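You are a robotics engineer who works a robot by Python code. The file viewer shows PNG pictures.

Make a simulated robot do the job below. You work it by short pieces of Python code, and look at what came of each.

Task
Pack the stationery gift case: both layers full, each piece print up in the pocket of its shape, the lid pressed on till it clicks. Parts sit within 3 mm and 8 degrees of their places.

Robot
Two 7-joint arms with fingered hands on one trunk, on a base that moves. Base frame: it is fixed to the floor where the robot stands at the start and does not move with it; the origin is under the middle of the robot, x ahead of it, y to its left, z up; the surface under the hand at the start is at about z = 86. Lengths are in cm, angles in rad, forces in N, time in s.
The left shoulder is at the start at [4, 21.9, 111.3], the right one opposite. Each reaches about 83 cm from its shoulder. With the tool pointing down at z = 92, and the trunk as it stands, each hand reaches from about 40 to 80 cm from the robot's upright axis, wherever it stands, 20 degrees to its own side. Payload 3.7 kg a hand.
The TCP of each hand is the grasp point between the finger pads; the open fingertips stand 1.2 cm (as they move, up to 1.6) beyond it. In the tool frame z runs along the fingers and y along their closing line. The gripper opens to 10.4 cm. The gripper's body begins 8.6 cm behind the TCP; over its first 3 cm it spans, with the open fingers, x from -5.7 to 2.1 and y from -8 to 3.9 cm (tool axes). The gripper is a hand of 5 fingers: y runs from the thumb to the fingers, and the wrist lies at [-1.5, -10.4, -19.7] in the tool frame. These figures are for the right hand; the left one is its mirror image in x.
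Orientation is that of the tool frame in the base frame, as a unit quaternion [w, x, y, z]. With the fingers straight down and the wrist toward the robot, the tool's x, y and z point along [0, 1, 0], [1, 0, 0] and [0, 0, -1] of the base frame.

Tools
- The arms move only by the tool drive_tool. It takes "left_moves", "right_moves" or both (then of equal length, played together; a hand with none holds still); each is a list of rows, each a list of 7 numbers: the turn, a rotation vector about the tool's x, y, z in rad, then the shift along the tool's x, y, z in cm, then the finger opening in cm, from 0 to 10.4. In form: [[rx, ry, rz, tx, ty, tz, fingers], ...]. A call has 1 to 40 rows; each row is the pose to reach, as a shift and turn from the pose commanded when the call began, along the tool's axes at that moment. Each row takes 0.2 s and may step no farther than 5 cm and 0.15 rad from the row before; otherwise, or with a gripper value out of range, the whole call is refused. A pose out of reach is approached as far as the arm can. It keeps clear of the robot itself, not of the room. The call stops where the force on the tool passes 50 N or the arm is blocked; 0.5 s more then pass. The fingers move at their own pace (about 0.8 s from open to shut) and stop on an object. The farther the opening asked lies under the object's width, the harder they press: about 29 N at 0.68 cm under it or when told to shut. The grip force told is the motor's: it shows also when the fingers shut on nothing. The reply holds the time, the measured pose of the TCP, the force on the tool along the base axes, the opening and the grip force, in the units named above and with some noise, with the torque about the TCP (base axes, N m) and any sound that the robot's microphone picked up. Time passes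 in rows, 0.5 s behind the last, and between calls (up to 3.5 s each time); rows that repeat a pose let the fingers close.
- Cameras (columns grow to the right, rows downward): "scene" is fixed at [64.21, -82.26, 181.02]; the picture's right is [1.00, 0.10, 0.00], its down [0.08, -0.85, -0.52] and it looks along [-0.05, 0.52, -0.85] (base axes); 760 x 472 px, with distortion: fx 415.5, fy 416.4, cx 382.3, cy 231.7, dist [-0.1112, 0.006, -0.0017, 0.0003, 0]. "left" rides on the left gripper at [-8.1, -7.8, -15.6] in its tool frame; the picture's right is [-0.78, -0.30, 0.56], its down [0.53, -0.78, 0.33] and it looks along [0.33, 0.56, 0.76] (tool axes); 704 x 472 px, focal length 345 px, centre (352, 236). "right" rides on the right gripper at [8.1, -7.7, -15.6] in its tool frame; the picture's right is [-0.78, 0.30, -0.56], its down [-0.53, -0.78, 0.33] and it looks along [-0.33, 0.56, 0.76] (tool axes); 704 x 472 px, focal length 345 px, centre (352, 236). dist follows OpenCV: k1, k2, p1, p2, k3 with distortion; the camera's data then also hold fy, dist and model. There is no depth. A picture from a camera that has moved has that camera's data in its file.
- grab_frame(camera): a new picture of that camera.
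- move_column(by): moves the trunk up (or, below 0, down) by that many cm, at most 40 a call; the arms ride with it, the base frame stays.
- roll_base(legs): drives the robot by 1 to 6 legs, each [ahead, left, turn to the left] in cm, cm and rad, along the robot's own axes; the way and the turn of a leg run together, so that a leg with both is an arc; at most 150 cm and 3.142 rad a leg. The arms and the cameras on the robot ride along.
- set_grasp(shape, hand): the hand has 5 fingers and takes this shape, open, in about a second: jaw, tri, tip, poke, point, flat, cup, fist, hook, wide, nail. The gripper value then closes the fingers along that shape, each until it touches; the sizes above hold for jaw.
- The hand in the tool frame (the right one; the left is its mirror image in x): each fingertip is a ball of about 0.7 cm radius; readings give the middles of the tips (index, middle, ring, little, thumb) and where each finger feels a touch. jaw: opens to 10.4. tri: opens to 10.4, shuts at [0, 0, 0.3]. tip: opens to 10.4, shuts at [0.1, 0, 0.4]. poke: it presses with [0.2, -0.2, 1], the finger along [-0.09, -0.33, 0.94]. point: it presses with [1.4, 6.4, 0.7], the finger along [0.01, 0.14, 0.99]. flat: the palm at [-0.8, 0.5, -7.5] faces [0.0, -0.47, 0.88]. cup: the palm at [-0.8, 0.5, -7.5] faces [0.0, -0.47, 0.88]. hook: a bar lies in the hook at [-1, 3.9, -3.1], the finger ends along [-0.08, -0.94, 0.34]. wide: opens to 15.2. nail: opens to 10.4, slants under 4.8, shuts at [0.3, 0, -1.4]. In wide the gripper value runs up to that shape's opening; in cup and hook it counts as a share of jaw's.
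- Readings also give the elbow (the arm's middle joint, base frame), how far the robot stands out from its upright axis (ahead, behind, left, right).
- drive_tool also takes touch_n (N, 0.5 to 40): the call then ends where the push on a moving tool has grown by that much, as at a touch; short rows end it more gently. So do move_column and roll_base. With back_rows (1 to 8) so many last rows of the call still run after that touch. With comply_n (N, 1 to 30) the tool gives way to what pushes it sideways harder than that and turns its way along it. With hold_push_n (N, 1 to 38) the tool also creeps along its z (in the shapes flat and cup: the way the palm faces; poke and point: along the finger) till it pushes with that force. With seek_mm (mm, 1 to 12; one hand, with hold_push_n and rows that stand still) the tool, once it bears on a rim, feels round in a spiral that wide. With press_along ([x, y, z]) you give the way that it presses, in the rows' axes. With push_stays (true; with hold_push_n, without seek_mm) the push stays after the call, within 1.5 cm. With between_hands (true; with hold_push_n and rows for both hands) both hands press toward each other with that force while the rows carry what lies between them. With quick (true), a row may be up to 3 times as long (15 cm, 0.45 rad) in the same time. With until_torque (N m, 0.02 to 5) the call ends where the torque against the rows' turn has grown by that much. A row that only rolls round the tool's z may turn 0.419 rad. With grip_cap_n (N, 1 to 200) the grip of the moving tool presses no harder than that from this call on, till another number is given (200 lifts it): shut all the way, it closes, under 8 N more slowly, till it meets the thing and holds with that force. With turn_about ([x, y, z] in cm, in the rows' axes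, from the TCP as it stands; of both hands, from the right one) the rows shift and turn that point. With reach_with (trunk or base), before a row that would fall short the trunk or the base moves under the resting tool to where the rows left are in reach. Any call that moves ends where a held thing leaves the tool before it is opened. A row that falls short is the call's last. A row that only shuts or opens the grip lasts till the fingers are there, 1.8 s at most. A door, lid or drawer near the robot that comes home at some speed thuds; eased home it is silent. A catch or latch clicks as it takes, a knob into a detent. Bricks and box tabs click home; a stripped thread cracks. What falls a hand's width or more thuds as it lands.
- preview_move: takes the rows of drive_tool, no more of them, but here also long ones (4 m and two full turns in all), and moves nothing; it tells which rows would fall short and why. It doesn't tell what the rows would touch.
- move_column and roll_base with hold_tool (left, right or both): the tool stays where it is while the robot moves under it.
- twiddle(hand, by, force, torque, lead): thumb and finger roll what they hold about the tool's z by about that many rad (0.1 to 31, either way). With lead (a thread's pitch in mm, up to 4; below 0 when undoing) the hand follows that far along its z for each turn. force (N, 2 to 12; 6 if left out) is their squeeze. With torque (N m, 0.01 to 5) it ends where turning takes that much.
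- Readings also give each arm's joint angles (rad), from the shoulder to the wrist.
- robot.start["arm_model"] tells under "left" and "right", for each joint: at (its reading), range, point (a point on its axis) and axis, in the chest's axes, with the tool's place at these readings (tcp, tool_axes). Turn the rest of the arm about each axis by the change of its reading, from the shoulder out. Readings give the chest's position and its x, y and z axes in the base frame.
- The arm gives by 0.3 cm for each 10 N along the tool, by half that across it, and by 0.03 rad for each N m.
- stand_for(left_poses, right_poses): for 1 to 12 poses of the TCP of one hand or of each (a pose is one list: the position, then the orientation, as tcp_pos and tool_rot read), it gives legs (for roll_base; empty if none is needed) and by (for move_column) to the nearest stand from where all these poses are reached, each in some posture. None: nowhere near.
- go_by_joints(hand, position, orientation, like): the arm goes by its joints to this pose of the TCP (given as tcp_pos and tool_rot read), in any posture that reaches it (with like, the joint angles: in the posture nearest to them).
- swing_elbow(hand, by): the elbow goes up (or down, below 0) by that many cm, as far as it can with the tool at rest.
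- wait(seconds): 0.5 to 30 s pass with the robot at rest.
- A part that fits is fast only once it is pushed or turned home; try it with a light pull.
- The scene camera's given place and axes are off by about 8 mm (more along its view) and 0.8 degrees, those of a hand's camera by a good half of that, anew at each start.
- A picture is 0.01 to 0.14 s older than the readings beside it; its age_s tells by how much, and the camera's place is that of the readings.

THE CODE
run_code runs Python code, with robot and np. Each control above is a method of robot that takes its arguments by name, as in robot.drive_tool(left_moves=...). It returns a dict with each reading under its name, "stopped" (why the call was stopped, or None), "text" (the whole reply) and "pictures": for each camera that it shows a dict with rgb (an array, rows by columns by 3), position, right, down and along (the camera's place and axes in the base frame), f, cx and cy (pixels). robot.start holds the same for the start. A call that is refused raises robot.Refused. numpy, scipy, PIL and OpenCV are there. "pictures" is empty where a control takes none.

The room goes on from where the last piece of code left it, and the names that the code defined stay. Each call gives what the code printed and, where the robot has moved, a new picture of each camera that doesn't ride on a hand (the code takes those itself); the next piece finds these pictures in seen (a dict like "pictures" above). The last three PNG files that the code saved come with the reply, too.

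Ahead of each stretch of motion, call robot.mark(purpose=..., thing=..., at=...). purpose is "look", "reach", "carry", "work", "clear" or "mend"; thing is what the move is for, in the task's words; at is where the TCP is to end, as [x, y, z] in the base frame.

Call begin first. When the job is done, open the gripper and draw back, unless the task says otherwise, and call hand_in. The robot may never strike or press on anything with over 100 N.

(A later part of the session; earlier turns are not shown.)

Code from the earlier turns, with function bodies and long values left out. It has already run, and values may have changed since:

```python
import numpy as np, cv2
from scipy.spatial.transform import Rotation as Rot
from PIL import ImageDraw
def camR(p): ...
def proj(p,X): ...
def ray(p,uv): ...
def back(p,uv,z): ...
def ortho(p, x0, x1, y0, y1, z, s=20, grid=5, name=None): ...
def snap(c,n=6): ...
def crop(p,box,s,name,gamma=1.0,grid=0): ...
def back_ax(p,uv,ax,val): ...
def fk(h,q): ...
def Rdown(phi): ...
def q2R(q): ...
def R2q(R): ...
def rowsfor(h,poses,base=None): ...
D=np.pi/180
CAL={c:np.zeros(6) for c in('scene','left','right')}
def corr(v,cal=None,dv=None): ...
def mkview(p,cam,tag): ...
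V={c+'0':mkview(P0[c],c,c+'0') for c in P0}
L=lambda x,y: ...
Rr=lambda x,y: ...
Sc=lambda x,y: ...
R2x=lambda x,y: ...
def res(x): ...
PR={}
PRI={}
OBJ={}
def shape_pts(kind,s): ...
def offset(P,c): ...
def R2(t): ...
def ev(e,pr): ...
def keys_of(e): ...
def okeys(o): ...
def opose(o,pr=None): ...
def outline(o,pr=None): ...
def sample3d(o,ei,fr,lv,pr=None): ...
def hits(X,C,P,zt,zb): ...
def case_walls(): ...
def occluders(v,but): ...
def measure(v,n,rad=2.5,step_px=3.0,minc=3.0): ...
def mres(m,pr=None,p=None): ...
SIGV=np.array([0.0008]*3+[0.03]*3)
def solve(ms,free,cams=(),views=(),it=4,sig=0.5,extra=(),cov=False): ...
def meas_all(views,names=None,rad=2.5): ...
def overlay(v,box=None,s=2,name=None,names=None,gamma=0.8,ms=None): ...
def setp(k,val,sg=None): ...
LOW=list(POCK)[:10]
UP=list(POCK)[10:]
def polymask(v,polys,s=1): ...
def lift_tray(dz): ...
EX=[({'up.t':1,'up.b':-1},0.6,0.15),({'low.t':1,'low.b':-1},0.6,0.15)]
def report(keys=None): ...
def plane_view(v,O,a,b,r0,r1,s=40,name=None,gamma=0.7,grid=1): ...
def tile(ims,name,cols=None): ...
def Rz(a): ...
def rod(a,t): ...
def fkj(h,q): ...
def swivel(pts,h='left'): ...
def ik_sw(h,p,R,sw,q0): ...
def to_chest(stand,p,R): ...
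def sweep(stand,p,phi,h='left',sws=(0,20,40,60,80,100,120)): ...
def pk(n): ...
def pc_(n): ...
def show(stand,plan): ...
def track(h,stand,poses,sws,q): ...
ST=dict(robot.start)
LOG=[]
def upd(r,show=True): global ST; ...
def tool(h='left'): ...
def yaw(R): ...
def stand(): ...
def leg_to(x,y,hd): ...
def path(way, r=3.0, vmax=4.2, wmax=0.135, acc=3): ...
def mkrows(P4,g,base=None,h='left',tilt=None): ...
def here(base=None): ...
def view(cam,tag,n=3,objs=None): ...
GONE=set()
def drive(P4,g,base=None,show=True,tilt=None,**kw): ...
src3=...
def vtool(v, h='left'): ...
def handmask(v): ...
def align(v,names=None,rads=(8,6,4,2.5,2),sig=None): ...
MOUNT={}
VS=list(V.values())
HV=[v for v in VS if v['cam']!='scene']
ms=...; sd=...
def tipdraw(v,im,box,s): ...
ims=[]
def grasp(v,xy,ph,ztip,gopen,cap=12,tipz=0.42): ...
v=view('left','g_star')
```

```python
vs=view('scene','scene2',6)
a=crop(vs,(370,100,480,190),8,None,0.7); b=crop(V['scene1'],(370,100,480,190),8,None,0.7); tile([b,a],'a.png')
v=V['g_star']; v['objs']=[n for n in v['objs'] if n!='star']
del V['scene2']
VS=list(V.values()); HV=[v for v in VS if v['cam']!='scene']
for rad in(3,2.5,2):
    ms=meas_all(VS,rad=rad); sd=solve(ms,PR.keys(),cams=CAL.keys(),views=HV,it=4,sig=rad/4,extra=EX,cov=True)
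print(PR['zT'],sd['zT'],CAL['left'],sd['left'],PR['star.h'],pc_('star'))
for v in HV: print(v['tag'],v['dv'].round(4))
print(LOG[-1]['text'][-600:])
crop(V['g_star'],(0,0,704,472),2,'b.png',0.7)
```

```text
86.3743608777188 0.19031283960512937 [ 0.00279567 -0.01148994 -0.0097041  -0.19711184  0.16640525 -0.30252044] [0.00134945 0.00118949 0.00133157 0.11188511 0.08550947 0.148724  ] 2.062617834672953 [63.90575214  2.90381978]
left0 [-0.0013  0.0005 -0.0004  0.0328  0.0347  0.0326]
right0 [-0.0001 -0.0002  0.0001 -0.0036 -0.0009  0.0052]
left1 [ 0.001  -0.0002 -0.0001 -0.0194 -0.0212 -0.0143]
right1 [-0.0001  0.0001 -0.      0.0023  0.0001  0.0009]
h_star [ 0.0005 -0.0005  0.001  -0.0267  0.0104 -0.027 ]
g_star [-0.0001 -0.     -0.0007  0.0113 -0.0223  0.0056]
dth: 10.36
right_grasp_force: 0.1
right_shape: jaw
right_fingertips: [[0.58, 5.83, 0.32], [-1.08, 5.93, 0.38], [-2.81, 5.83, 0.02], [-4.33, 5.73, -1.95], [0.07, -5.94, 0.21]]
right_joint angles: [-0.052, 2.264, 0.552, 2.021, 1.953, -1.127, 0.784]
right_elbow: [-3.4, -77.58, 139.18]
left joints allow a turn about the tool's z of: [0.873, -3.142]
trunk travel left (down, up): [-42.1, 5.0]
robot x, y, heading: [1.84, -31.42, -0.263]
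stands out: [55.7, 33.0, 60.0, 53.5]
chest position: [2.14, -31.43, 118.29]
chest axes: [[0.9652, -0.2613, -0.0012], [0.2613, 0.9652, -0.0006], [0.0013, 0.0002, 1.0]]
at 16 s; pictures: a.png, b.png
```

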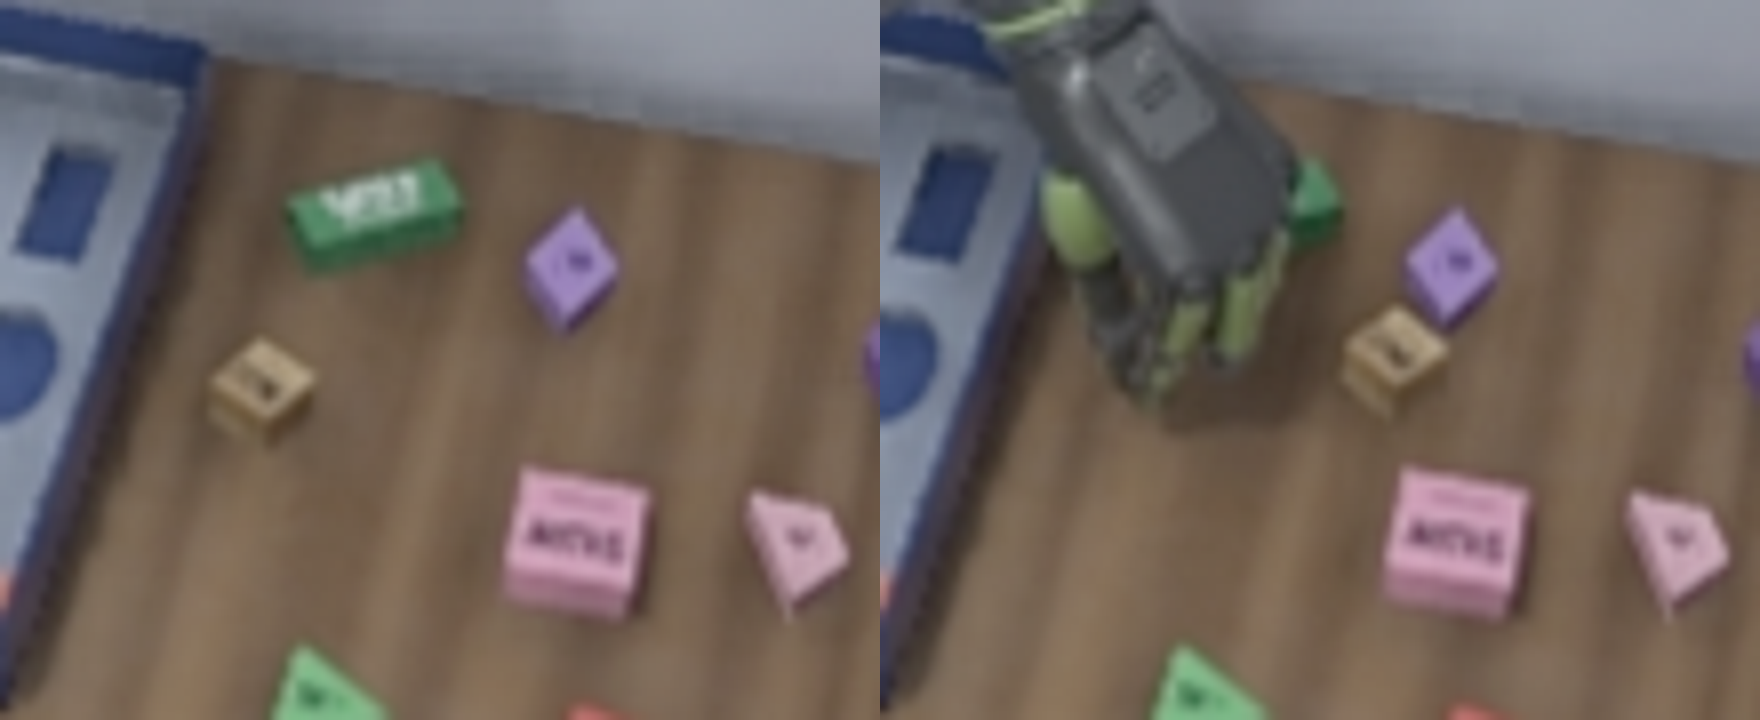

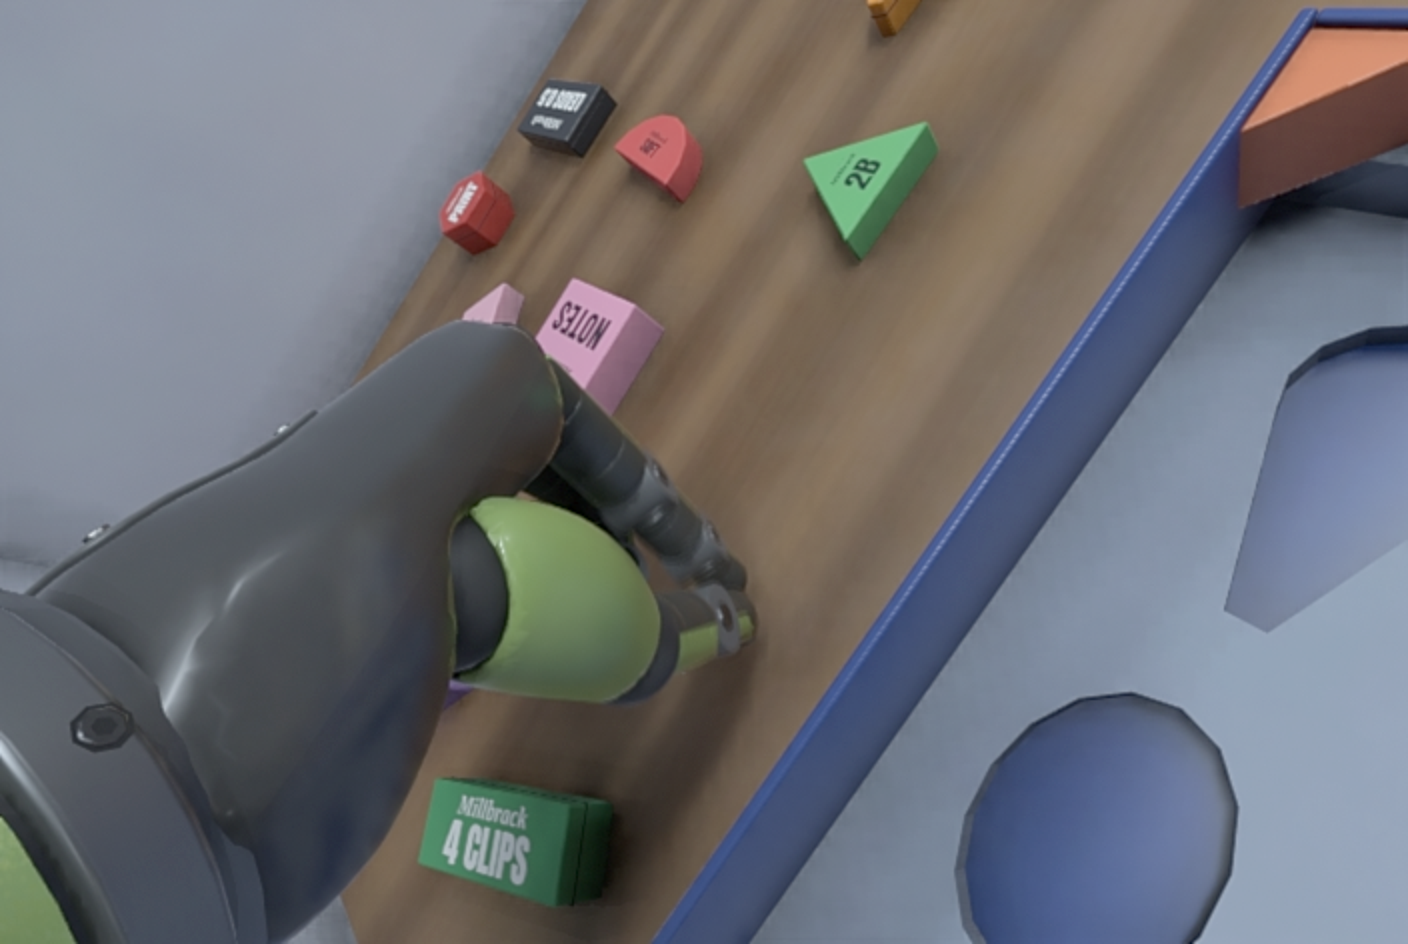

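```python
robot.mark(purpose='mend',thing='table height under the fingertips',at=[63.85,2.9,87.3])
base=vtool(V['g_star']); h=here(base)
P4=np.array([[h[0],h[1],h[2]-0.25*i,h[3]] for i in range(1,8)])
r=drive(P4,0,base,touch_n=2.5)
print(r['text'][:600])
v=view('left','touch'); handmask(v); print(vtool(v)[0])
```

```text
t=18.0 stop=stopped in row 7 (left hand): the force on the tool changed by as much as was asked; the commanded pose now lies on the row's line, as far along as the tool got tcp=[63.87  2.84 87.3 ] yaw=-37.9 F=[0.2, -1.4, 1.5] w=0.00 gf=12.1 elbow=[28.64, 6.56, 98.5] {"left joints allow a turn about the tool's z of": [0.873, -3.142], 'stopped in row 7 (left hand)': "the force on the tool changed by as much as was asked; the commanded pose now lies on the row's line, as far along as the tool got"}
clock: 18.0
left_tcp_pos: [63.87, 2.84, 87.3]
left_tool_rot: [0.003, 0.898, 0.439, -0.003]
left_ft_force: [0.2, -1.4, 1.5]
left_torque: [0.01, 0.02, 0.01]
left_grip_width: 0.0
left_grasp_force: 12.1
left_shape: tip
left_fingertips: [[-0.54, 0.25, 0.37], [0.94, -0.27, -5.58], [2.48, -0.6, -6.47], [3.74, -0.65, -6.89], [0.16, -0.39, 0.3]]
left_joint angles: [0.454, 0.749, 0.204, 1.285, 1.014, -1.436, -0.71]
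left_elbow: [28.64, 6.56, 98.5]
right_tcp_pos: [34.34, -67.66, 122.17]
right_tool_rot: [-0.002, 0.794, 0.608, -0.001]
right_ft_force: [0.5, -0.7, 0.1]
right_torque: [0.04, 0.02, -0.02]
right_
[63.89036108  2.86574818 87.23227582]
at 19 s; pictures: scene
```

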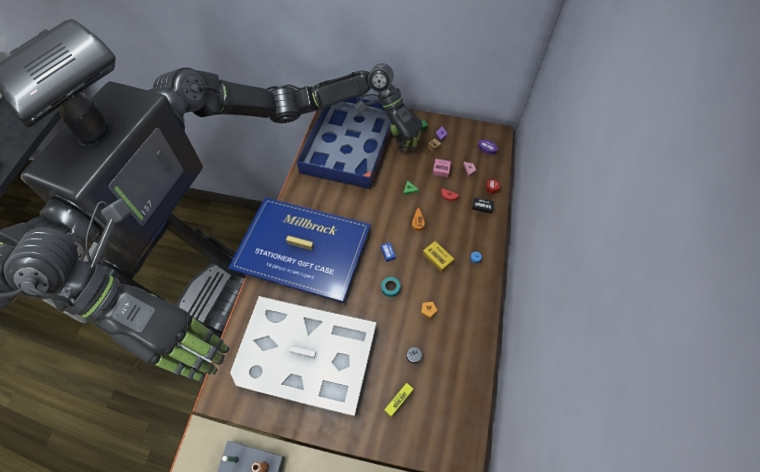

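```python
PRI['zT']=(86.25,0.06)
for t,v in V.items():
    if 'star' in v['objs']: v['objs']=[n if n!='star' else 'star_old' for n in v['objs']]
def retire(n,new):
    o=dict(OBJ[n])
    for a in('x','y','th'):
        if isinstance(o[a],str): o[a]=setp(f'{new}.{a}',PR[o[a]],2)
    OBJ[new]=o; GONE.add(new)
retire('star','star_old')
for t in('g_star','touch'): V[t]['objs']=[n for n in V[t]['objs'] if n!='star_old']
vs['objs']=['star','diamond','notes','trap','tri','half']; vs['tag']='scene2'
X=back(corr(vs),np.array([370+(1396-880)/8-.5,100+350/8-.5]),PR['zT']+2.06); PR['star.x'],PR['star.y']=X[:2]; PRI['star.x']=(X[0],2); PRI['star.y']=(X[1],2)
for rad in(2.5,2,1.5): solve(meas_all([vs],['star'],rad),['star.x','star.y','star.th'])
print(X,pc_('star'),PR['star.th']/D)
def BA(rads=(2.5,2),cams=None,verbose=True,views=None):
    global ms,sd
    VS=views or list(V.values()); HV=[v for v in VS if v['cam']!='scene']
    for rad in rads:
        ms=meas_all(VS,rad=rad); sd=solve(ms,PR.keys(),cams=cams or CAL.keys(),views=HV,it=3,sig=rad/4,extra=EX,cov=True)
    if verbose: print('zT %.2f'%PR['zT'],'cal',CAL['left'].round(4),'sd',sd['left'].round(4),'med',np.median(np.abs(np.concatenate([mres(m) for m in ms]))).round(3))
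BA()
c=pc_('star')
for ph in(-38,):
    o=sweep(stand(),[*c,88],ph); print([(k[0],round(k[1],2)) for k in o])
base=vtool(V['touch']); h=here(base)
P4=path([h,[h[0],h[1],93,h[3]],[*c,94.5,PR['star.th']]]); P5=np.vstack([P4,[*c,87.8,PR['star.th']]])
print(robot.preview_move(left_moves=mkrows(P5,4.4,base))['text'])
```

```text
[73.35871426  5.26522637 88.43436088] [73.3501999   5.50228057] -37.99635699361449
zT 86.26 cal [ 0.0022 -0.0121 -0.0096 -0.111   0.2283 -0.2084] sd [0.0013 0.0011 0.0013 0.0582 0.0614 0.0623] med 0.107
[(0, np.float64(0.33)), (20, np.float64(0.33)), (40, np.float64(0.33)), (60, np.float64(0.33)), (80, np.float64(0.33)), (100, np.float64(0.33)), (120, np.float64(0.19))]
every row is in reach
left fingertips at the last pose, as now bent (base frame): [[73.0, 5.1, 87.6], [73.7, 5.9, 93.5], [74.5, 7.5, 94.2], [75.1, 8.5, 94.7], [73.9, 5.8, 87.7]]
at 21 s; pictures: scene
```

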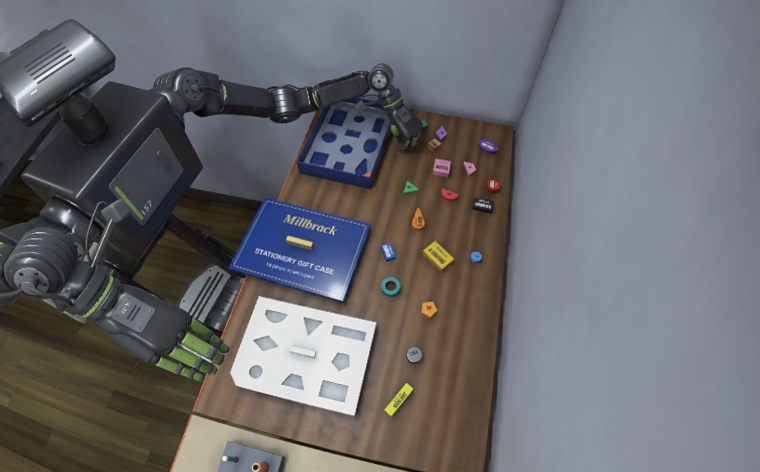

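```python
robot.mark(purpose='mend',thing='STAR stamp',at=[float(c[0]),float(c[1]),87.8])
P4=path([h,[h[0]+0.5,h[1],93,h[3]],[*c,93.5,PR['star.th']]])
drive(P4,4.2,base,grip_cap_n=5)
print(ST['left_fingertips'])
v=view('left','h_star2'); handmask(v); align(v,[n for n in OBJ if n not in('case','star')],rads=(3,2))
for rad in(8,5,3,2): solve(meas_all([v],['star'],rad),['star.x','star.y','star.th'],sig=rad/4)
print(v['dv'],vtool(v)[0],pc_('star'),PR['star.th']/D)
overlay(v,(240,120,704,472),2.5,'a.png')
```

```text
t=23.1 stop=None tcp=[73.45  5.24 93.44] yaw=-38.0 F=[-0.2, -0.5, 0.8] w=4.14 gf=0.0 elbow=[38.55, 3.13, 109.95] {"left joints allow a turn about the tool's z of": [0.0, -2.094]}
[[0.01, 2.75, 0.4], [0.8, -0.44, -4.72], [2.49, -0.7, -5.61], [3.59, -0.73, -6.14], [-0.02, -2.9, 0.25]]
[ 0.00051475  0.00059615  0.00190965 -0.01909648 -0.02320847 -0.01780811] [73.40524297  5.23219552 93.41559798] [73.31775762  5.51874913] -44.81120055031834
at 23 s; pictures: scene, a.png
```

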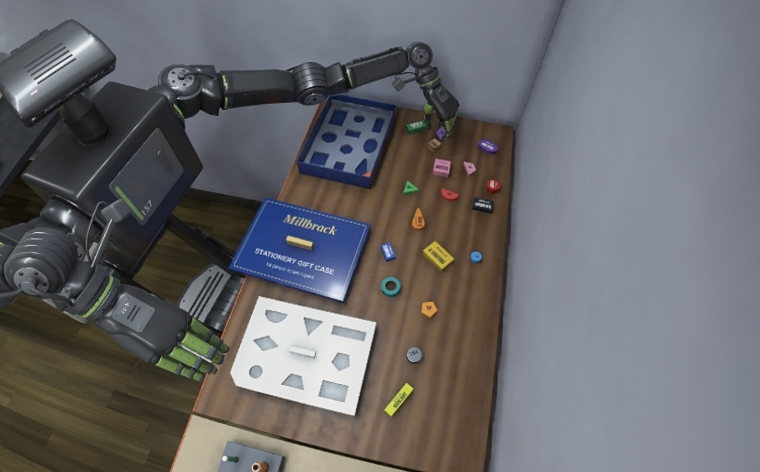

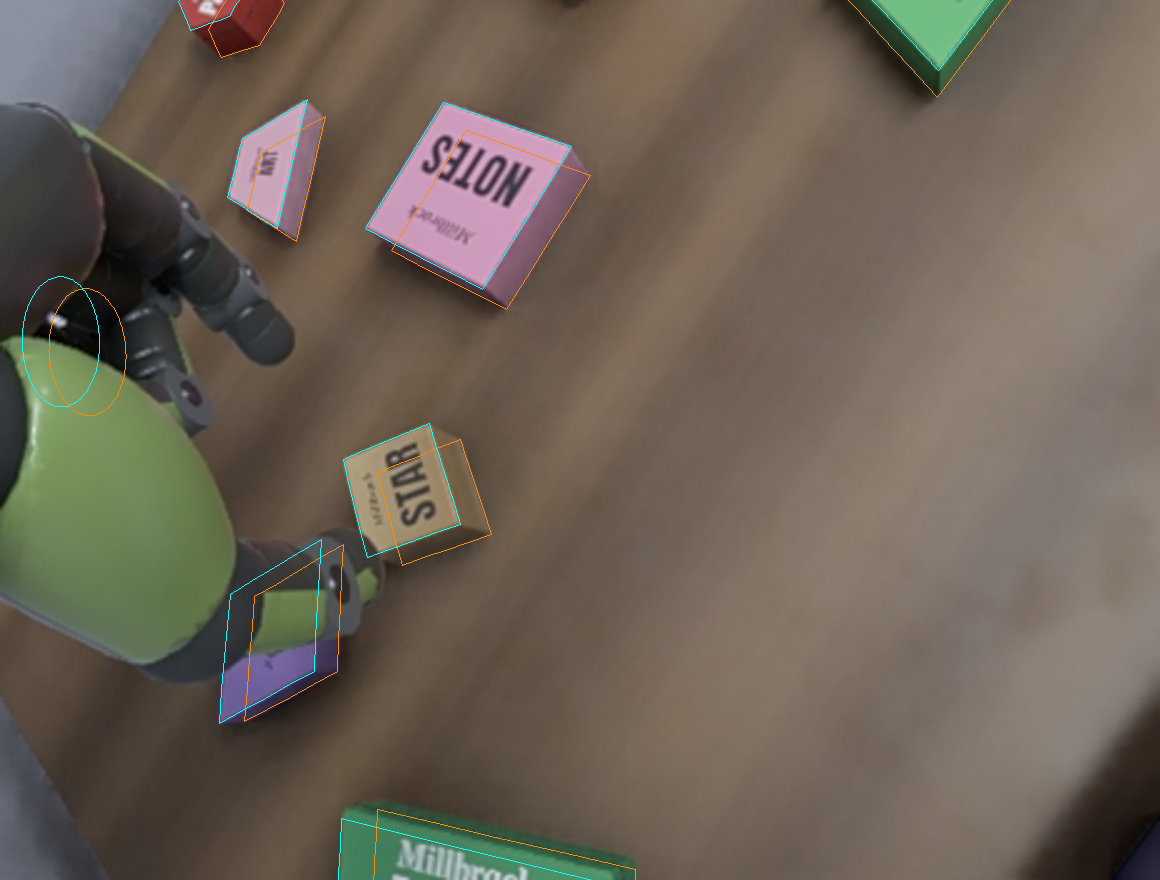

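```python
v=V['h_star2']; base=vtool(v); h=here(base); c=pc_('star')
for ph in(-44.8,-41):
    P4=path([h,[*c,90,ph*D],[*c,87.7,ph*D]],r=1.5,vmax=3)
    print(robot.preview_move(left_moves=mkrows(P4,4.2,base))['text'][:400])
print(ST['left_joint angles'])
```

```text
left hand would fall short: row 3, 4, 5 (row 3: the arm is stretched; short by 0.4 cm and 0.0 rad; the last pose is in reach with the trunk moved by -5.0 cm; with reach_with the robot looks for a place from which the rows are in reach)
left fingertips at the last pose, as now bent (base frame): [[75.2, 3.5, 87.3], [73.5, 6.3, 92.4], [74.5, 7.7, 93.3], [75.2, 8.6, 93.9], [71.2, 7.5, 87.4]]
every row is in reach
left fingertips at the last pose, as now bent (base frame): [[75.4, 3.6, 87.3], [73.5, 6.3, 92.4], [74.4, 7.8, 93.3], [75.0, 8.7, 93.9], [71.1, 7.4, 87.4]]
[1.126, 0.726, -0.066, 0.548, 0.89, -1.393, -0.977]
at 23 s; pictures: scene
```

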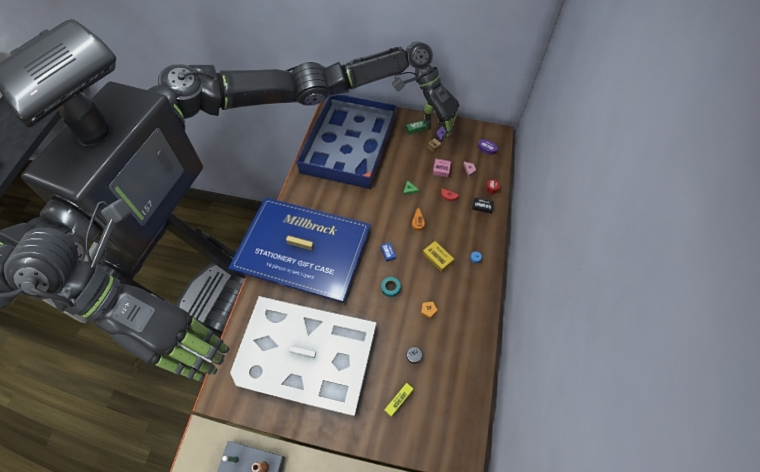

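```python
grasp(V['h_star2'],pc_('star'),-41*D,1.15,4.2,cap=5,tipz=0.38)
print(ST['text'][:560])
v=view('left','g_star2'); handmask(v); print(vtool(v)[0]); overlay(v,(260,200,480,380),4,'a.png')
```

```text
t=25.9 stop=None tcp=[73.35  5.53 87.91] yaw=-40.8 F=[0.1, -0.3, -0.2] w=2.53 gf=4.7 elbow=[39.22, 1.71, 111.01] {'left_mean force': [-0.17, 0.15, 0.01], 'left_touch': [[0.05, 1.29, 0.39], None, None, None, [-0.02, -1.39, 0.34]], "left joints allow a turn about the tool's z of": [0.0, -2.094]}
aim [73.32  5.52 87.79 -0.72] tips [-0.03, 1.87, 0.38] [-0.03, -1.94, 0.3]
clock: 25.9
left_tcp_pos: [73.35, 5.53, 87.91]
left_tool_rot: [-0.001, 0.909, 0.416, -0.001]
left_ft_force: [0.1, -0.3, -0.2]
left_mean force: [-0.17, 0.15, 0.01]
left_torque: [-0.02, 0.03, 0.03]
left_grip_width: 2.53
left_grasp_force: 4.7
left_shape: tip
left_fingertips: [[-0.03, 1.87, 0.38], [0.81, -0.42, -5.2], [2.5, -0.64, -6.06], [3.64, -0.86, -6.66], [-0.03, -1.94, 0.3]]
left_touch: [[0.05, 1.29, 0.39], -, -, -, [-0.02, -1.39, 0.34]]
left_joint angles: [1.176, 0.693, -0.063, 0.278, 0.902, -1.262, -1.199]
left_elbow: [39.22, 1.71, 111.01]
right_tcp_
[73.30436826  5.52174362 87.84587124]
at 26 s; pictures: scene, a.png
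```

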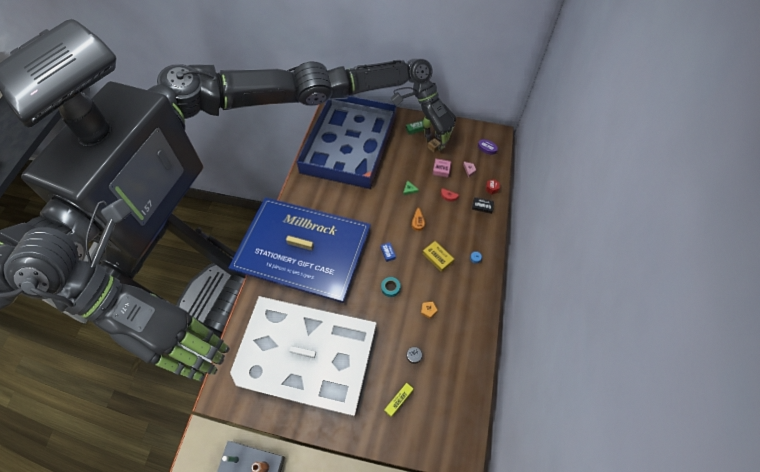

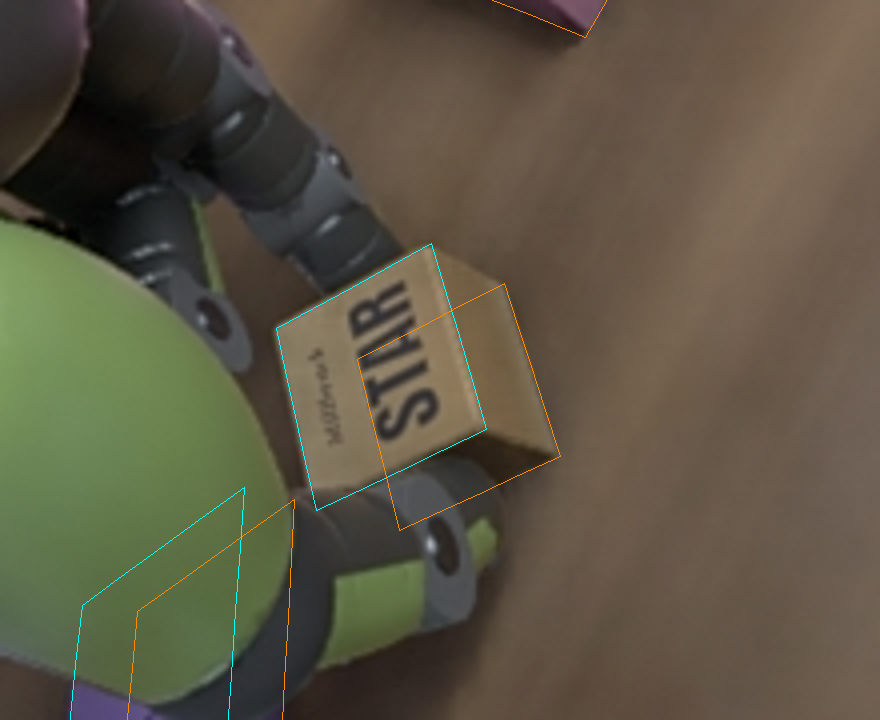

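```python
PRI['zT']=(86.3,0.05)
print([round(swivel(fkj('left',l['left_joint angles'])[2])/D) for l in LOG])
src4=r'''
def sample3d(o,ei,fr,lv,pr=None):
    P,zt,zb=outline(o,pr); Q=np.roll(P,-1,0)
    xy=P[ei]+(Q[ei]-P[ei])*fr[:,None]; X=np.c_[xy,np.where(lv==0,zt,zb)]
    if 'tilt' in o:
        pr=pr or PR; c=np.r_[opose(o,pr)[0],zb+o['pivot']]; w=np.array([pr[o['tilt'][0]],pr[o['tilt'][1]],0])
        X=(X-c)@Rot.from_rotvec(w).as_matrix().T+c
    return X
_okeys=okeys if '_okeys' not in globals() else _okeys
def okeys(o): return _okeys(o)+list(o.get('tilt',()))
HELD={}
def fit_piece(v,n,rads=(5,3,2,1.5),extra=()):
    ks=[k for k in(n+'.x',n+'.y',n+'.th') if k in PR]+list(extra)
    for rad in rads:
        m=meas_all([v],[n],rad); s=solve(m,ks,sig=rad/4,cov=True)
    r=mres(m[0]); return m,s,r
def clone(n,new,z=None):
    o=dict(OBJ[n]); c,th=opose(o); o['x']=setp(new+'.x',c[0],1); o['y']=setp(new+'.y',c[1],1)
    if isinstance(o['th'],str): o['th']=setp(new+'.th',th,0.3)
    if z is not None: o['zb']=setp(new+'.z',z,0.05); o['zt']=[new+'.z',n+'.h']
    OBJ[new]=o; GONE.add(new); return o
def others(v,but): return [k for k in v['objs'] if k not in but and k not in('case','lid')]
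def after_grasp(n,tag=None,show=True):
    tag=tag or 'g_'+n; GONE.add(n); v=view('left',tag); handmask(v); g=tag+'_o'; clone(n,g); v['objs'].append(g)
    align(v,others(v,[g]),rads=(3,2)); m,s,r=fit_piece(v,g); p,R=vtool(v); c,th=opose(OBJ[g])
    HELD.update(n=n,rel=R.T@(np.r_[c,PR['zT']]-p),dth=th-yaw(R))
    print('grasp: tool',p.round(2),'moved',(c-pc_(n)).round(2),'turned %.1f'%((th-opose(OBJ[n])[1])/D),'rel',HELD['rel'].round(2),'dth %.1f'%(HELD['dth']/D),'rms %.2f n=%d'%(np.sqrt(np.mean(r**2)),len(r)))
    u=proj(corr(v),p); return overlay(v,(u[0]-110,u[1]-100,u[0]+110,u[1]+100),3,None,[g],ms=m)
def place_pose(sym):
    # tool yaw and place that put the held piece's underside centre on the pocket's centre
    n=HELD['n']; c,th=opose(OBJ['p_'+n]); ph=HELD['aim']
    if OBJ[n]['kind']!='circ':
        ph=th-HELD['dth']; ph+=np.round((HELD['aim']-ph)/sym)*sym
    off=Rdown(ph)@HELD['rel']; return c-off[:2],ph,-off[2]
SYM={'rect':np.pi,'sq':np.pi/2,'ell':np.pi,'dia':np.pi,'n6':np.pi/3,'n5':2*np.pi/5,'n3':2*np.pi/3}
def sym(n): return SYM.get(OBJ[n]['kind'],2*np.pi)
def carry(v,aim,hover=2.0,ztop=95.0,via=()):
    n=HELD['n']; HELD['aim']=aim*D; xy,ph,dz=place_pose(sym(n)); base=vtool(v); h=here(base); zr=outline(OBJ['p_'+n])[1]
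    h[3]+=np.round((HELD.get('yaw0',h[3])-h[3])/(2*np.pi))*2*np.pi
    zh=zr+hover+dz; zt=max(ztop,zh)
    way=[h,[h[0],h[1],min(zt,h[2]+5),h[3]]]+[list(q) for q in via]
    if zt-zh>0.5:
        d=np.array(h[:2])-xy; d*=min(2.0/np.linalg.norm(d),1); way+=[[*(xy+d),zt,ph]]
    way+=[[*xy,zh,ph]]
    P4=path(way,r=2.0); return P4,base
def at_hover(tag=None,show=True,rads=(4,3,2,1.5)):
    n=HELD['n']; tag=tag or 'c_'+n; v=view('left',tag); handmask(v); g=tag+'_o'
    def seat():
        p,R=vtool(v); X=p+R@HELD['rel']; PR[g+'.x'],PR[g+'.y'],PR[g+'.z']=X
        for a in 'xyz': PRI[g+'.'+a]=(PR[g+'.'+a],0.5 if a!='z' else 0.05)
        if g+'.th' in PR: PR[g+'.th']=yaw(R)+HELD['dth']; PRI[g+'.th']=(PR[g+'.th'],0.2)
        return p,R
    o=clone(n,g,z=90); o['tilt']=(setp(g+'.rx',0,0.05),setp(g+'.ry',0,0.05)); o['pivot']=HELD['rel'][2]-0.35; v['objs'].append(g); seat()
    ms=align(v,others(v,[g]),rads=rads); p,R=seat()
    m,s,r=fit_piece(v,g,rads=(4,2.5,1.5)); c,th=opose(o); rel=R.T@(np.r_[c,PR[g+'.z']]-p); dth=th-yaw(R)
    print('hover: tool',p.round(2),'dv',v['dv'][3:].round(2),'slip',(rel-HELD['rel']).round(2),'%.1f deg'%((dth-HELD['dth'])/D*(g+'.th' in PR)),'rms %.2f n=%d'%(np.sqrt(np.mean(r**2)),len(r)))
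    keep={k:PR[k] for k in okeys(o) if k.startswith(g)}
    m2,s2,r2=fit_piece(v,g,rads=(2,1.5),extra=o['tilt']); print('   with tilt',(R.T@[PR[g+'.rx'],PR[g+'.ry'],0]/D).round(1),'+-%.1f'%(s2[g+'.rx']/D),'rms %.2f'%np.sqrt(np.mean(r2**2)),'shift',(opose(o)[0]-c).round(2)); PR.update(keep)
    HELD['rel_h'],HELD['dth_h']=rel,dth
    for mm in ms:
        if mm['n']=='p_'+n: rr=mres(mm); print('   pocket edge n=%d mean %.2f rms %.2f'%(len(rr),rr.mean(),np.sqrt(np.mean(rr**2))))
    return v,ms+m
'''
exec(src4); open('v4.py','w').write(src4)
del V['g_star2']
im=after_grasp('star','g_star2')
P4,base=carry(V['g_star2'],-10.6); print(P4.round(1))
robot.mark(purpose='carry',thing='STAR stamp',at=[float(P4[-1,0]),float(P4[-1,1]),88.2])
drive(P4,0,base); print(swivel(fkj('left',ST['left_joint angles'])[2])/D,ST['left_joint angles'])
v,mm=at_hover(); overlay(v,None,2,'a.png',ms=mm)
```

```text
[25, 28, 28, 30, 31, 31, 20, 18]
grasp: tool [73.31  5.53 87.85] moved [0.04 0.02] turned 0.1 rel [0.04 0.04 1.59] dth -3.9 rms 0.13 n=37
[[73.3  5.5 89.  -0.7]
 [73.3  5.5 91.2 -0.7]
 [70.9  4.6 93.  -0.7]
 [67.3  3.2 93.3 -0.6]
 [63.7  1.8 93.7 -0.5]
 [60.   0.4 94.  -0.4]
 [56.4 -0.9 94.3 -0.3]
 [52.8 -2.3 94.6 -0.2]
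 [49.2 -3.7 94.9 -0.2]
 [46.9 -4.6 93.6 -0.1]
 [46.  -4.9 91.8 -0.1]
 [45.6 -5.1 91.  -0.1]]
t=29.6 stop=None tcp=[45.54 -4.92 90.76] yaw=-7.1 F=[0.1, 0.9, -1.0] w=2.52 gf=5.0 elbow=[14.19, 5.8, 91.81] {'left_touch': [[-0.03, 1.47, 0.4], None, None, None, [-0.05, -1.37, 0.27]], "left joints allow a turn about the tool's z of": [3.84, -0.698]}
33.72951460465792 [-0.138, 0.559, 0.443, 2.377, 0.614, -1.688, 0.236]
hover: tool [45.54 -4.93 90.84] dv [-0.01 -0.   -0.01] slip [ 0.01 -0.02 -0.  ] 0.7 deg rms 0.20 n=37
   with tilt [0.2 0.7 0. ] +-0.5 rms 0.11 shift [0.   0.01]
   pocket edge n=28 mean -0.11 rms 0.45
at 30 s; pictures: scene, a.png
```

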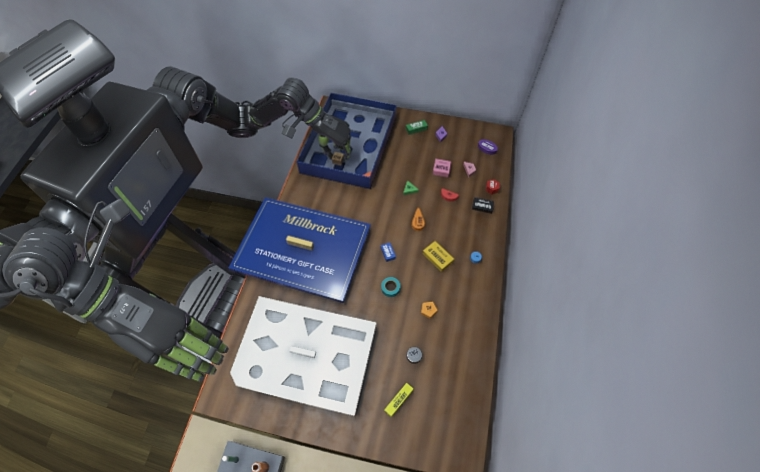

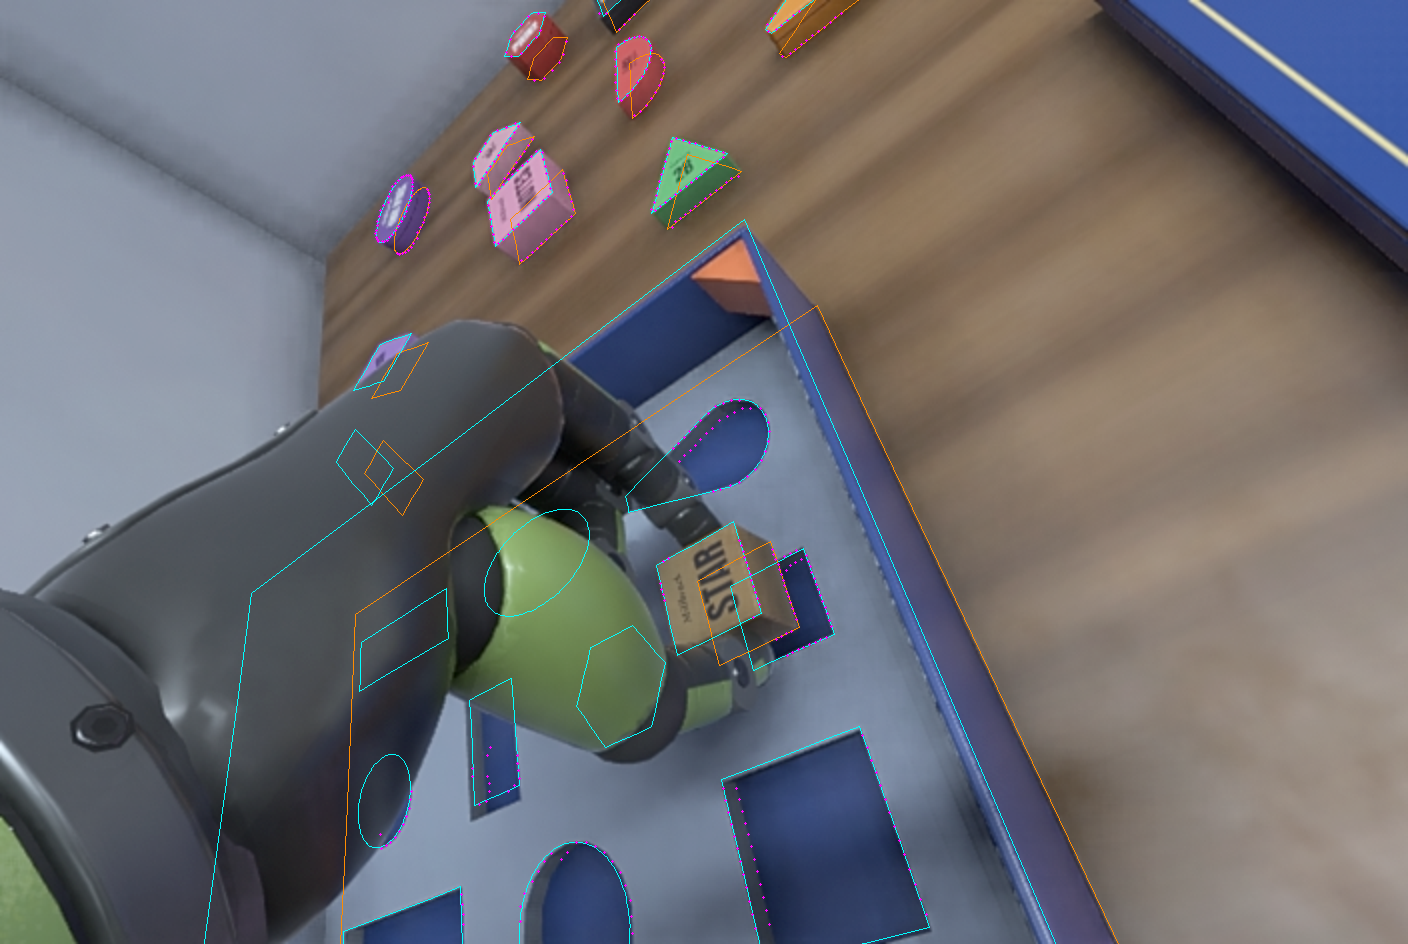

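```python
PR.update({'staples.s0':4.25,'staples.s1':2.45,'p_staples.x':0.0,'p_staples.y':3.38})
PRI['staples.s0']=(4.25,0.1)
BA((3,2.5,2))
print({k:round(PR[k],3) for k in PR if k.startswith(('low','case','p_')) and k.split('.')[0][2:] not in UP},{k:round(PR[k],2) for k in PR if k.startswith(('staples','star.'))})
src5=r'''
def refresh(v):
    g=v['tag']+'_o'; o=OBJ[g]; p,R=vtool(v)
    X=p+R@HELD['rel']; PR[g+'.z']=X[2]; PR[g+'.rx']=PR[g+'.ry']=0.
    fit_piece(v,g,rads=(2,1.5)); c,th=opose(o); HELD['rel_h']=R.T@(np.r_[c,PR[g+'.z']]-p); HELD['dth_h']=th-yaw(R)
def insert(v,depth=None,touch=2.5,go=True,dxy=(0,0)):
    n=HELD['n']; HELD['rel'],HELD['dth']=HELD['rel_h'],HELD['dth_h']
    base=vtool(v); h=here(base); HELD['aim']=h[3]; xy,ph,dz=place_pose(sym(n)); xy=xy+dxy; _,zr,zf=outline(OBJ['p_'+n])
    tipz=max(ST['left_fingertips'][0][2],ST['left_fingertips'][4][2])+0.6
    depth=depth or min(zr-zf-0.05,dz-tipz-0.05); z1=zr-depth+dz; za=zr+0.5+dz
    k=max(2,int(np.ceil((h[2]-za)/0.5))); zs=np.linspace(h[2],za,k+1)[1:]; f=np.minimum(1,np.arange(1,k+1)/max(1,k-1))
    A=[[h[0]+(xy[0]-h[0])*a,h[1]+(xy[1]-h[1])*a,z,h[3]+(ph-h[3])*a] for a,z in zip(f,zs)]
    k=int(np.ceil((za-z1)/0.28)); A+=[[*xy,z,ph] for z in np.linspace(za,z1,k+1)[1:]]
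    A=np.array(A); print('insert: corr',(xy-h[:2]).round(2),'%.1f deg'%((ph-h[3])/D),'depth %.2f'%depth,'aim',A[-1,:3].round(2))
    if go: drive(A,0,base,touch_n=touch)
    return A
def seated(tag=None,tilt=True):
    n=HELD['n']; tag=tag or 's_'+n; v=view('left',tag); handmask(v); g=tag+'_o'; o=clone(n,g,z=90); v['objs'].append(g)
    o['tilt']=(setp(g+'.rx',0,0.05),setp(g+'.ry',0,0.05)); o['pivot']=HELD['rel'][2]-0.35; o['usebottom']=False
    def seat():
        p,R=vtool(v); X=p+R@HELD['rel']; PR[g+'.x'],PR[g+'.y'],PR[g+'.z']=X
        for a in 'xyz': PRI[g+'.'+a]=(PR[g+'.'+a],0.5 if a!='z' else 0.05)
        if g+'.th' in PR: PR[g+'.th']=yaw(R)+HELD['dth']; PRI[g+'.th']=(PR[g+'.th'],0.2)
        return p,R,X
    seat(); v['skip']=['p_'+n]; align(v,others(v,[g]),rads=(3,2,1.5)); p,R,X=seat()
    m,s,r=fit_piece(v,g,rads=(3,2,1.5)); c,th=opose(o); cp,tp=opose(OBJ['p_'+n]); sy=sym(n)
    print('seated: tool',p.round(2),'depth %.2f'%(outline(OBJ['p_'+n])[1]-X[2]),'off pocket',(c-cp).round(2),'%.1f deg'%(((th-tp+sy/2)%sy-sy/2)/D*(g+'.th' in PR)),'slip',(c-X[:2]).round(2),'rms %.2f n=%d'%(np.sqrt(np.mean(r**2)),len(r)))
    u=proj(corr(v),p); im=overlay(v,(u[0]-110,u[1]-100,u[0]+110,u[1]+100),3,None,[g,'p_'+n]); v['objs'].remove(g); v['objs'].remove('p_'+n)
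    mk=v['mask']; P,zt,zb=outline(o); U=proj(corr(v),np.vstack([np.c_[P,np.full(len(P),z)] for z in(zt,zb)])); hull=cv2.convexHull(U.astype(np.int32)); cv2.fillPoly(mk,[hull],1); cv2.polylines(mk,[hull],True,1,7)
    return v,im
'''
exec(src5); open('v5.py','w').write(src5)
v=V['c_star']; print(HELD); 
p,R=vtool(V['g_star2']); HELD['rel']=R.T@(np.r_[opose(OBJ['g_star2_o'])[0],PR['zT']]-p)
refresh(v); print(HELD)
insert(v)
v,im=seated(); im.save('a.png')
```

```text
zT 86.29 cal [ 0.0013 -0.0113 -0.0092 -0.1067  0.1716 -0.2577] sd [0.001  0.0007 0.0009 0.047  0.0475 0.0506] med 0.116
{'case.x': np.float64(47.61), 'case.y': np.float64(4.645), 'case.th': np.float64(-0.184), 'case.h': np.float64(5.348), 'low.t': np.float64(1.119), 'low.b': np.float64(0.335), 'low.c': np.float64(0.088), 'case.s0': np.float64(21.396), 'case.s1': np.float64(29.59), 'p_crayons.x': np.float64(-6.726), 'p_crayons.y': np.float64(9.127), 'p_pins.x': np.float64(-0.117), 'p_pins.y': np.float64(10.232), 'p_clips.x': np.float64(6.649), 'p_clips.y': np.float64(9.077), 'p_staples.x': np.float64(-0.12), 'p_staples.y': np.float64(3.497), 'p_tape.x': np.float64(-6.771), 'p_tape.y': np.float64(0.158), 'p_ink.x': np.float64(6.461), 'p_ink.y': np.float64(0.16), 'p_paint.x': np.float64(-0.113), 'p_paint.y': np.float64(-3.208), 'p_notes.x': np.float64(-6.613), 'p_notes.y': np.float64(-8.809), 'p_star.x': np.float64(-0.104), 'p_star.y': np.float64(-9.923), 'p_tear.x': np.float64(6.489), 'p_tear.y': np.float64(-9.953)} {'star.s0': np.float64(2.77), 'star.x': np.float64(73.27), 'star.y': np.float64(5.47), 'star.th': np.float64(-0.78), 'star.h': np.float64(2.06), 'staples.s0': np.float64(4.37), 'staples.s1': np.float64(2.58), 'staples.x': np.float64(62.08), 'staples.y': np.float64(-32.1), 'staples.th': np.float64(-1.11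), 'staples.h': np.float64(1.16)}
{'n': 'star', 'rel': array([0.03721097, 0.04027021, 1.58541917]), 'dth': np.float64(-0.06835320439408454), 'aim': -0.18500490071139894, 'rel_h': array([0.04626852, 0.02480997, 1.58537919]), 'dth_h': np.float64(-0.05669368046577228)}
{'n': 'star', 'rel': array([-0.01180494,  0.03621747,  1.54479208]), 'dth': np.float64(-0.06835320439408454), 'aim': -0.18500490071139894, 'rel_h': array([-0.00397086,  0.02006011,  1.5447399 ]), 'dth_h': np.float64(-0.05629683673920596)}
insert: corr [ 0.14 -0.15] -0.4 deg depth 0.51 aim [45.67 -5.08 88.44]
t=31.4 stop=None tcp=[45.72 -5.12 88.53] yaw=-7.4 F=[1.1, -0.3, 0.6] w=2.44 gf=4.5 elbow=[12.76, 5.6, 91.44] {'left_touch': [[0.05, 1.5, 0.42], None, None, None, [0.05, -1.35, 0.31]], "left joints allow a turn about the tool's z of": [3.84, -1.571]}
seated: tool [45.6  -5.09 88.46] depth 0.50 off pocket [-0.05 -0.01] -0.1 deg slip [ 0.01 -0.01] rms 0.20 n=18
at 31 s; pictures: scene, a.png
```

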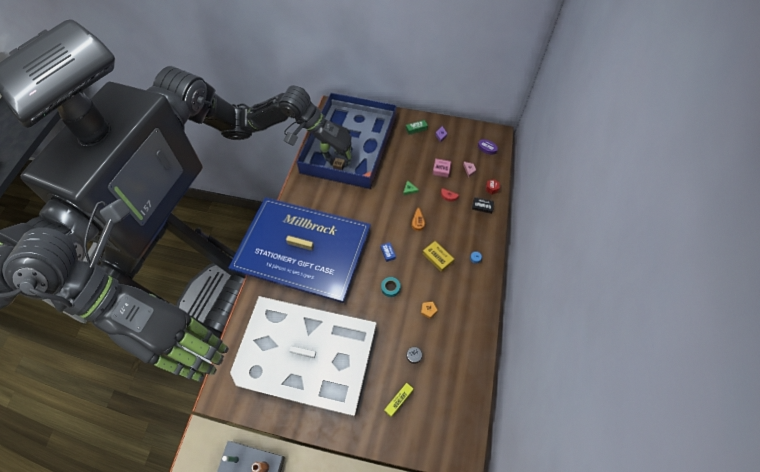

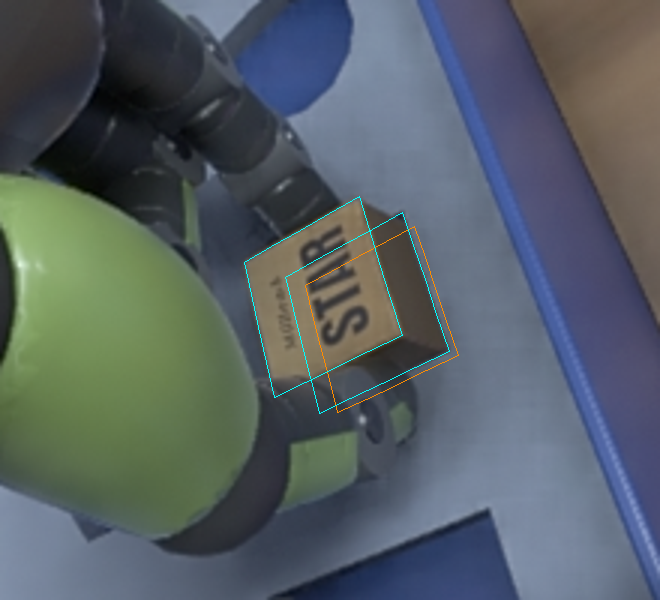

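```python
src6=r'''
def placed(n):
    o=dict(OBJ[n]); k='in_'+n; po=OBJ['p_'+n]; l='low' if n in LOW else 'up'
    o['x']=setp(k+'.x',ev(po['x'],PR),0.3); o['y']=setp(k+'.y',ev(po['y'],PR),0.3)
    o['th']=setp(k+'.th',po['th'],0.1) if isinstance(o['th'],str) else 0
    o['par']=po['par']; setp(k+'.dz',0,0.3); o['zt']=list(po['zb'])+[k+'.dz',n+'.h']; o['zb']=po['zt']; o['usebottom']=False
    OBJ[k]=o; GONE.add('p_'+n); DONE.append(n)
def grip_xy(n,ph,shift=(0,0)):
    c,th=opose(OBJ[n]); return c+R2(th)@np.array(shift,float)
def release_to(v,wopen,nxt,ph,gnext,shift=(0,0),zh=93.5,ztop=94.5,via=(),name=None):
    base=vtool(v); h=here(base); xy=grip_xy(nxt,ph,shift) if isinstance(nxt,str) else np.array(nxt,float)
    h[3]+=np.round((HELD.get('aim',h[3])-h[3])/(2*np.pi))*2*np.pi
    way=[h,[h[0],h[1],ztop+0.5,h[3]]]+[list(q) for q in via]+[[*xy,zh,ph*D]]
    P4=np.vstack([h,path(way,r=1.5)]); g=np.where((P4[:,2]>ztop-1.5).cumsum()>0,gnext,wopen)
    k=int((P4[:,2]>ztop-1.5).argmax())+1
    return P4,g,base
def at_piece(n,tag=None,rads=(4,3,2,1.5)):
    tag=tag or 'h_'+n; v=view('left',tag); handmask(v); align(v,others(v,[n]),rads=(3,2)); c0,t0=opose(OBJ[n])
    m,s,r=fit_piece(v,n,rads=rads); c,t=opose(OBJ[n])
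    print('over',n,': tool',vtool(v)[0].round(2),'dv',v['dv'][3:].round(2),'piece',c.round(2),'%.1f'%(t/D),'change',(c-c0).round(2),'%.1f'%((t-t0)/D),'rms %.2f n=%d'%(np.sqrt(np.mean(r**2)),len(r)),'swivel %.0f'%(swivel(fkj('left',ST['left_joint angles'])[2])/D))
    return v,m
def check_in(views=None):
    for n in DONE:
        k='in_'+n; po=OBJ['p_'+n]; vs_=[v for v in (views or V.values()) if k in v['objs'] and v['cam']!='scene']
        for rad in(3,2,1.5):
            m=meas_all(vs_,[k],rad)
            if m: s=solve(m,[q for q in(k+'.x',k+'.y',k+'.th',k+'.dz') if q in PR],sig=rad/4,cov=True)
        if m: print(n,'in pocket: dx %.2f dy %.2f dth %.1f dz %.2f +-%.2f (%d views)'%(PR[k+'.x']-ev(po['x'],PR),PR[k+'.y']-ev(po['y'],PR),(PR.get(k+'.th',po['th'])-po['th'])/D,PR[k+'.dz'],s[k+'.dz'],len(m)))
'''
DONE=[]; exec(src6); open('v6.py','w').write(src6)
NAME={'star':'STAR stamp','clips':'box of 4 clips','ink':'ink pad','notes':'notes block','paint':'paint pot','tear':'5 mm correction tape','staples':'box of staples','crayons':'box of crayons','tape':'tape roll','pins':'tin of pins','diamond':'diamond eraser','trap':'trapezoid eraser','tri':'triangle eraser','half':'half-round eraser','leads':'box of leads','disc':'round eraser','pent':'pentagon eraser','high':'highlighter'}
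def mark(p,n,at): robot.mark(purpose=p,thing=NAME.get(n,n),at=[round(float(a),1) for a in at[:3]])
def leave(v,wopen,nxt,ph,gnext,**kw):
    n=HELD['n']; P4,g,base=release_to(v,wopen,nxt,ph,gnext,**kw)
    mark('reach',nxt,[*P4[-1,:2],87.8]); r=drive(P4,g,base); placed(n); return r
leave(V['s_star'],3.3,'tear',2.7,4.7,shift=(0.4,0))
v,m=at_piece('tear'); overlay(v,(200,100,704,472),2,'a.png',ms=m)
```

```text
t=35.2 stop=None tcp=[ 69.45 -22.46  93.43] yaw=2.6 F=[-0.1, -0.2, -1.1] w=4.81 gf=0.0 elbow=[37.1, -7.24, 99.86] {"left joints allow a turn about the tool's z of": [1.745, -1.396], 'the left forearm leant on something, up to 5 N': ''}
over tear : tool [ 69.48 -22.52  93.39] dv [ 0.03 -0.02 -0.02] piece [ 69.46 -22.92] 92.5 change [ 0.01 -0.03] 0.1 rms 0.25 n=49 swivel 30
at 35 s; pictures: scene, a.png
```

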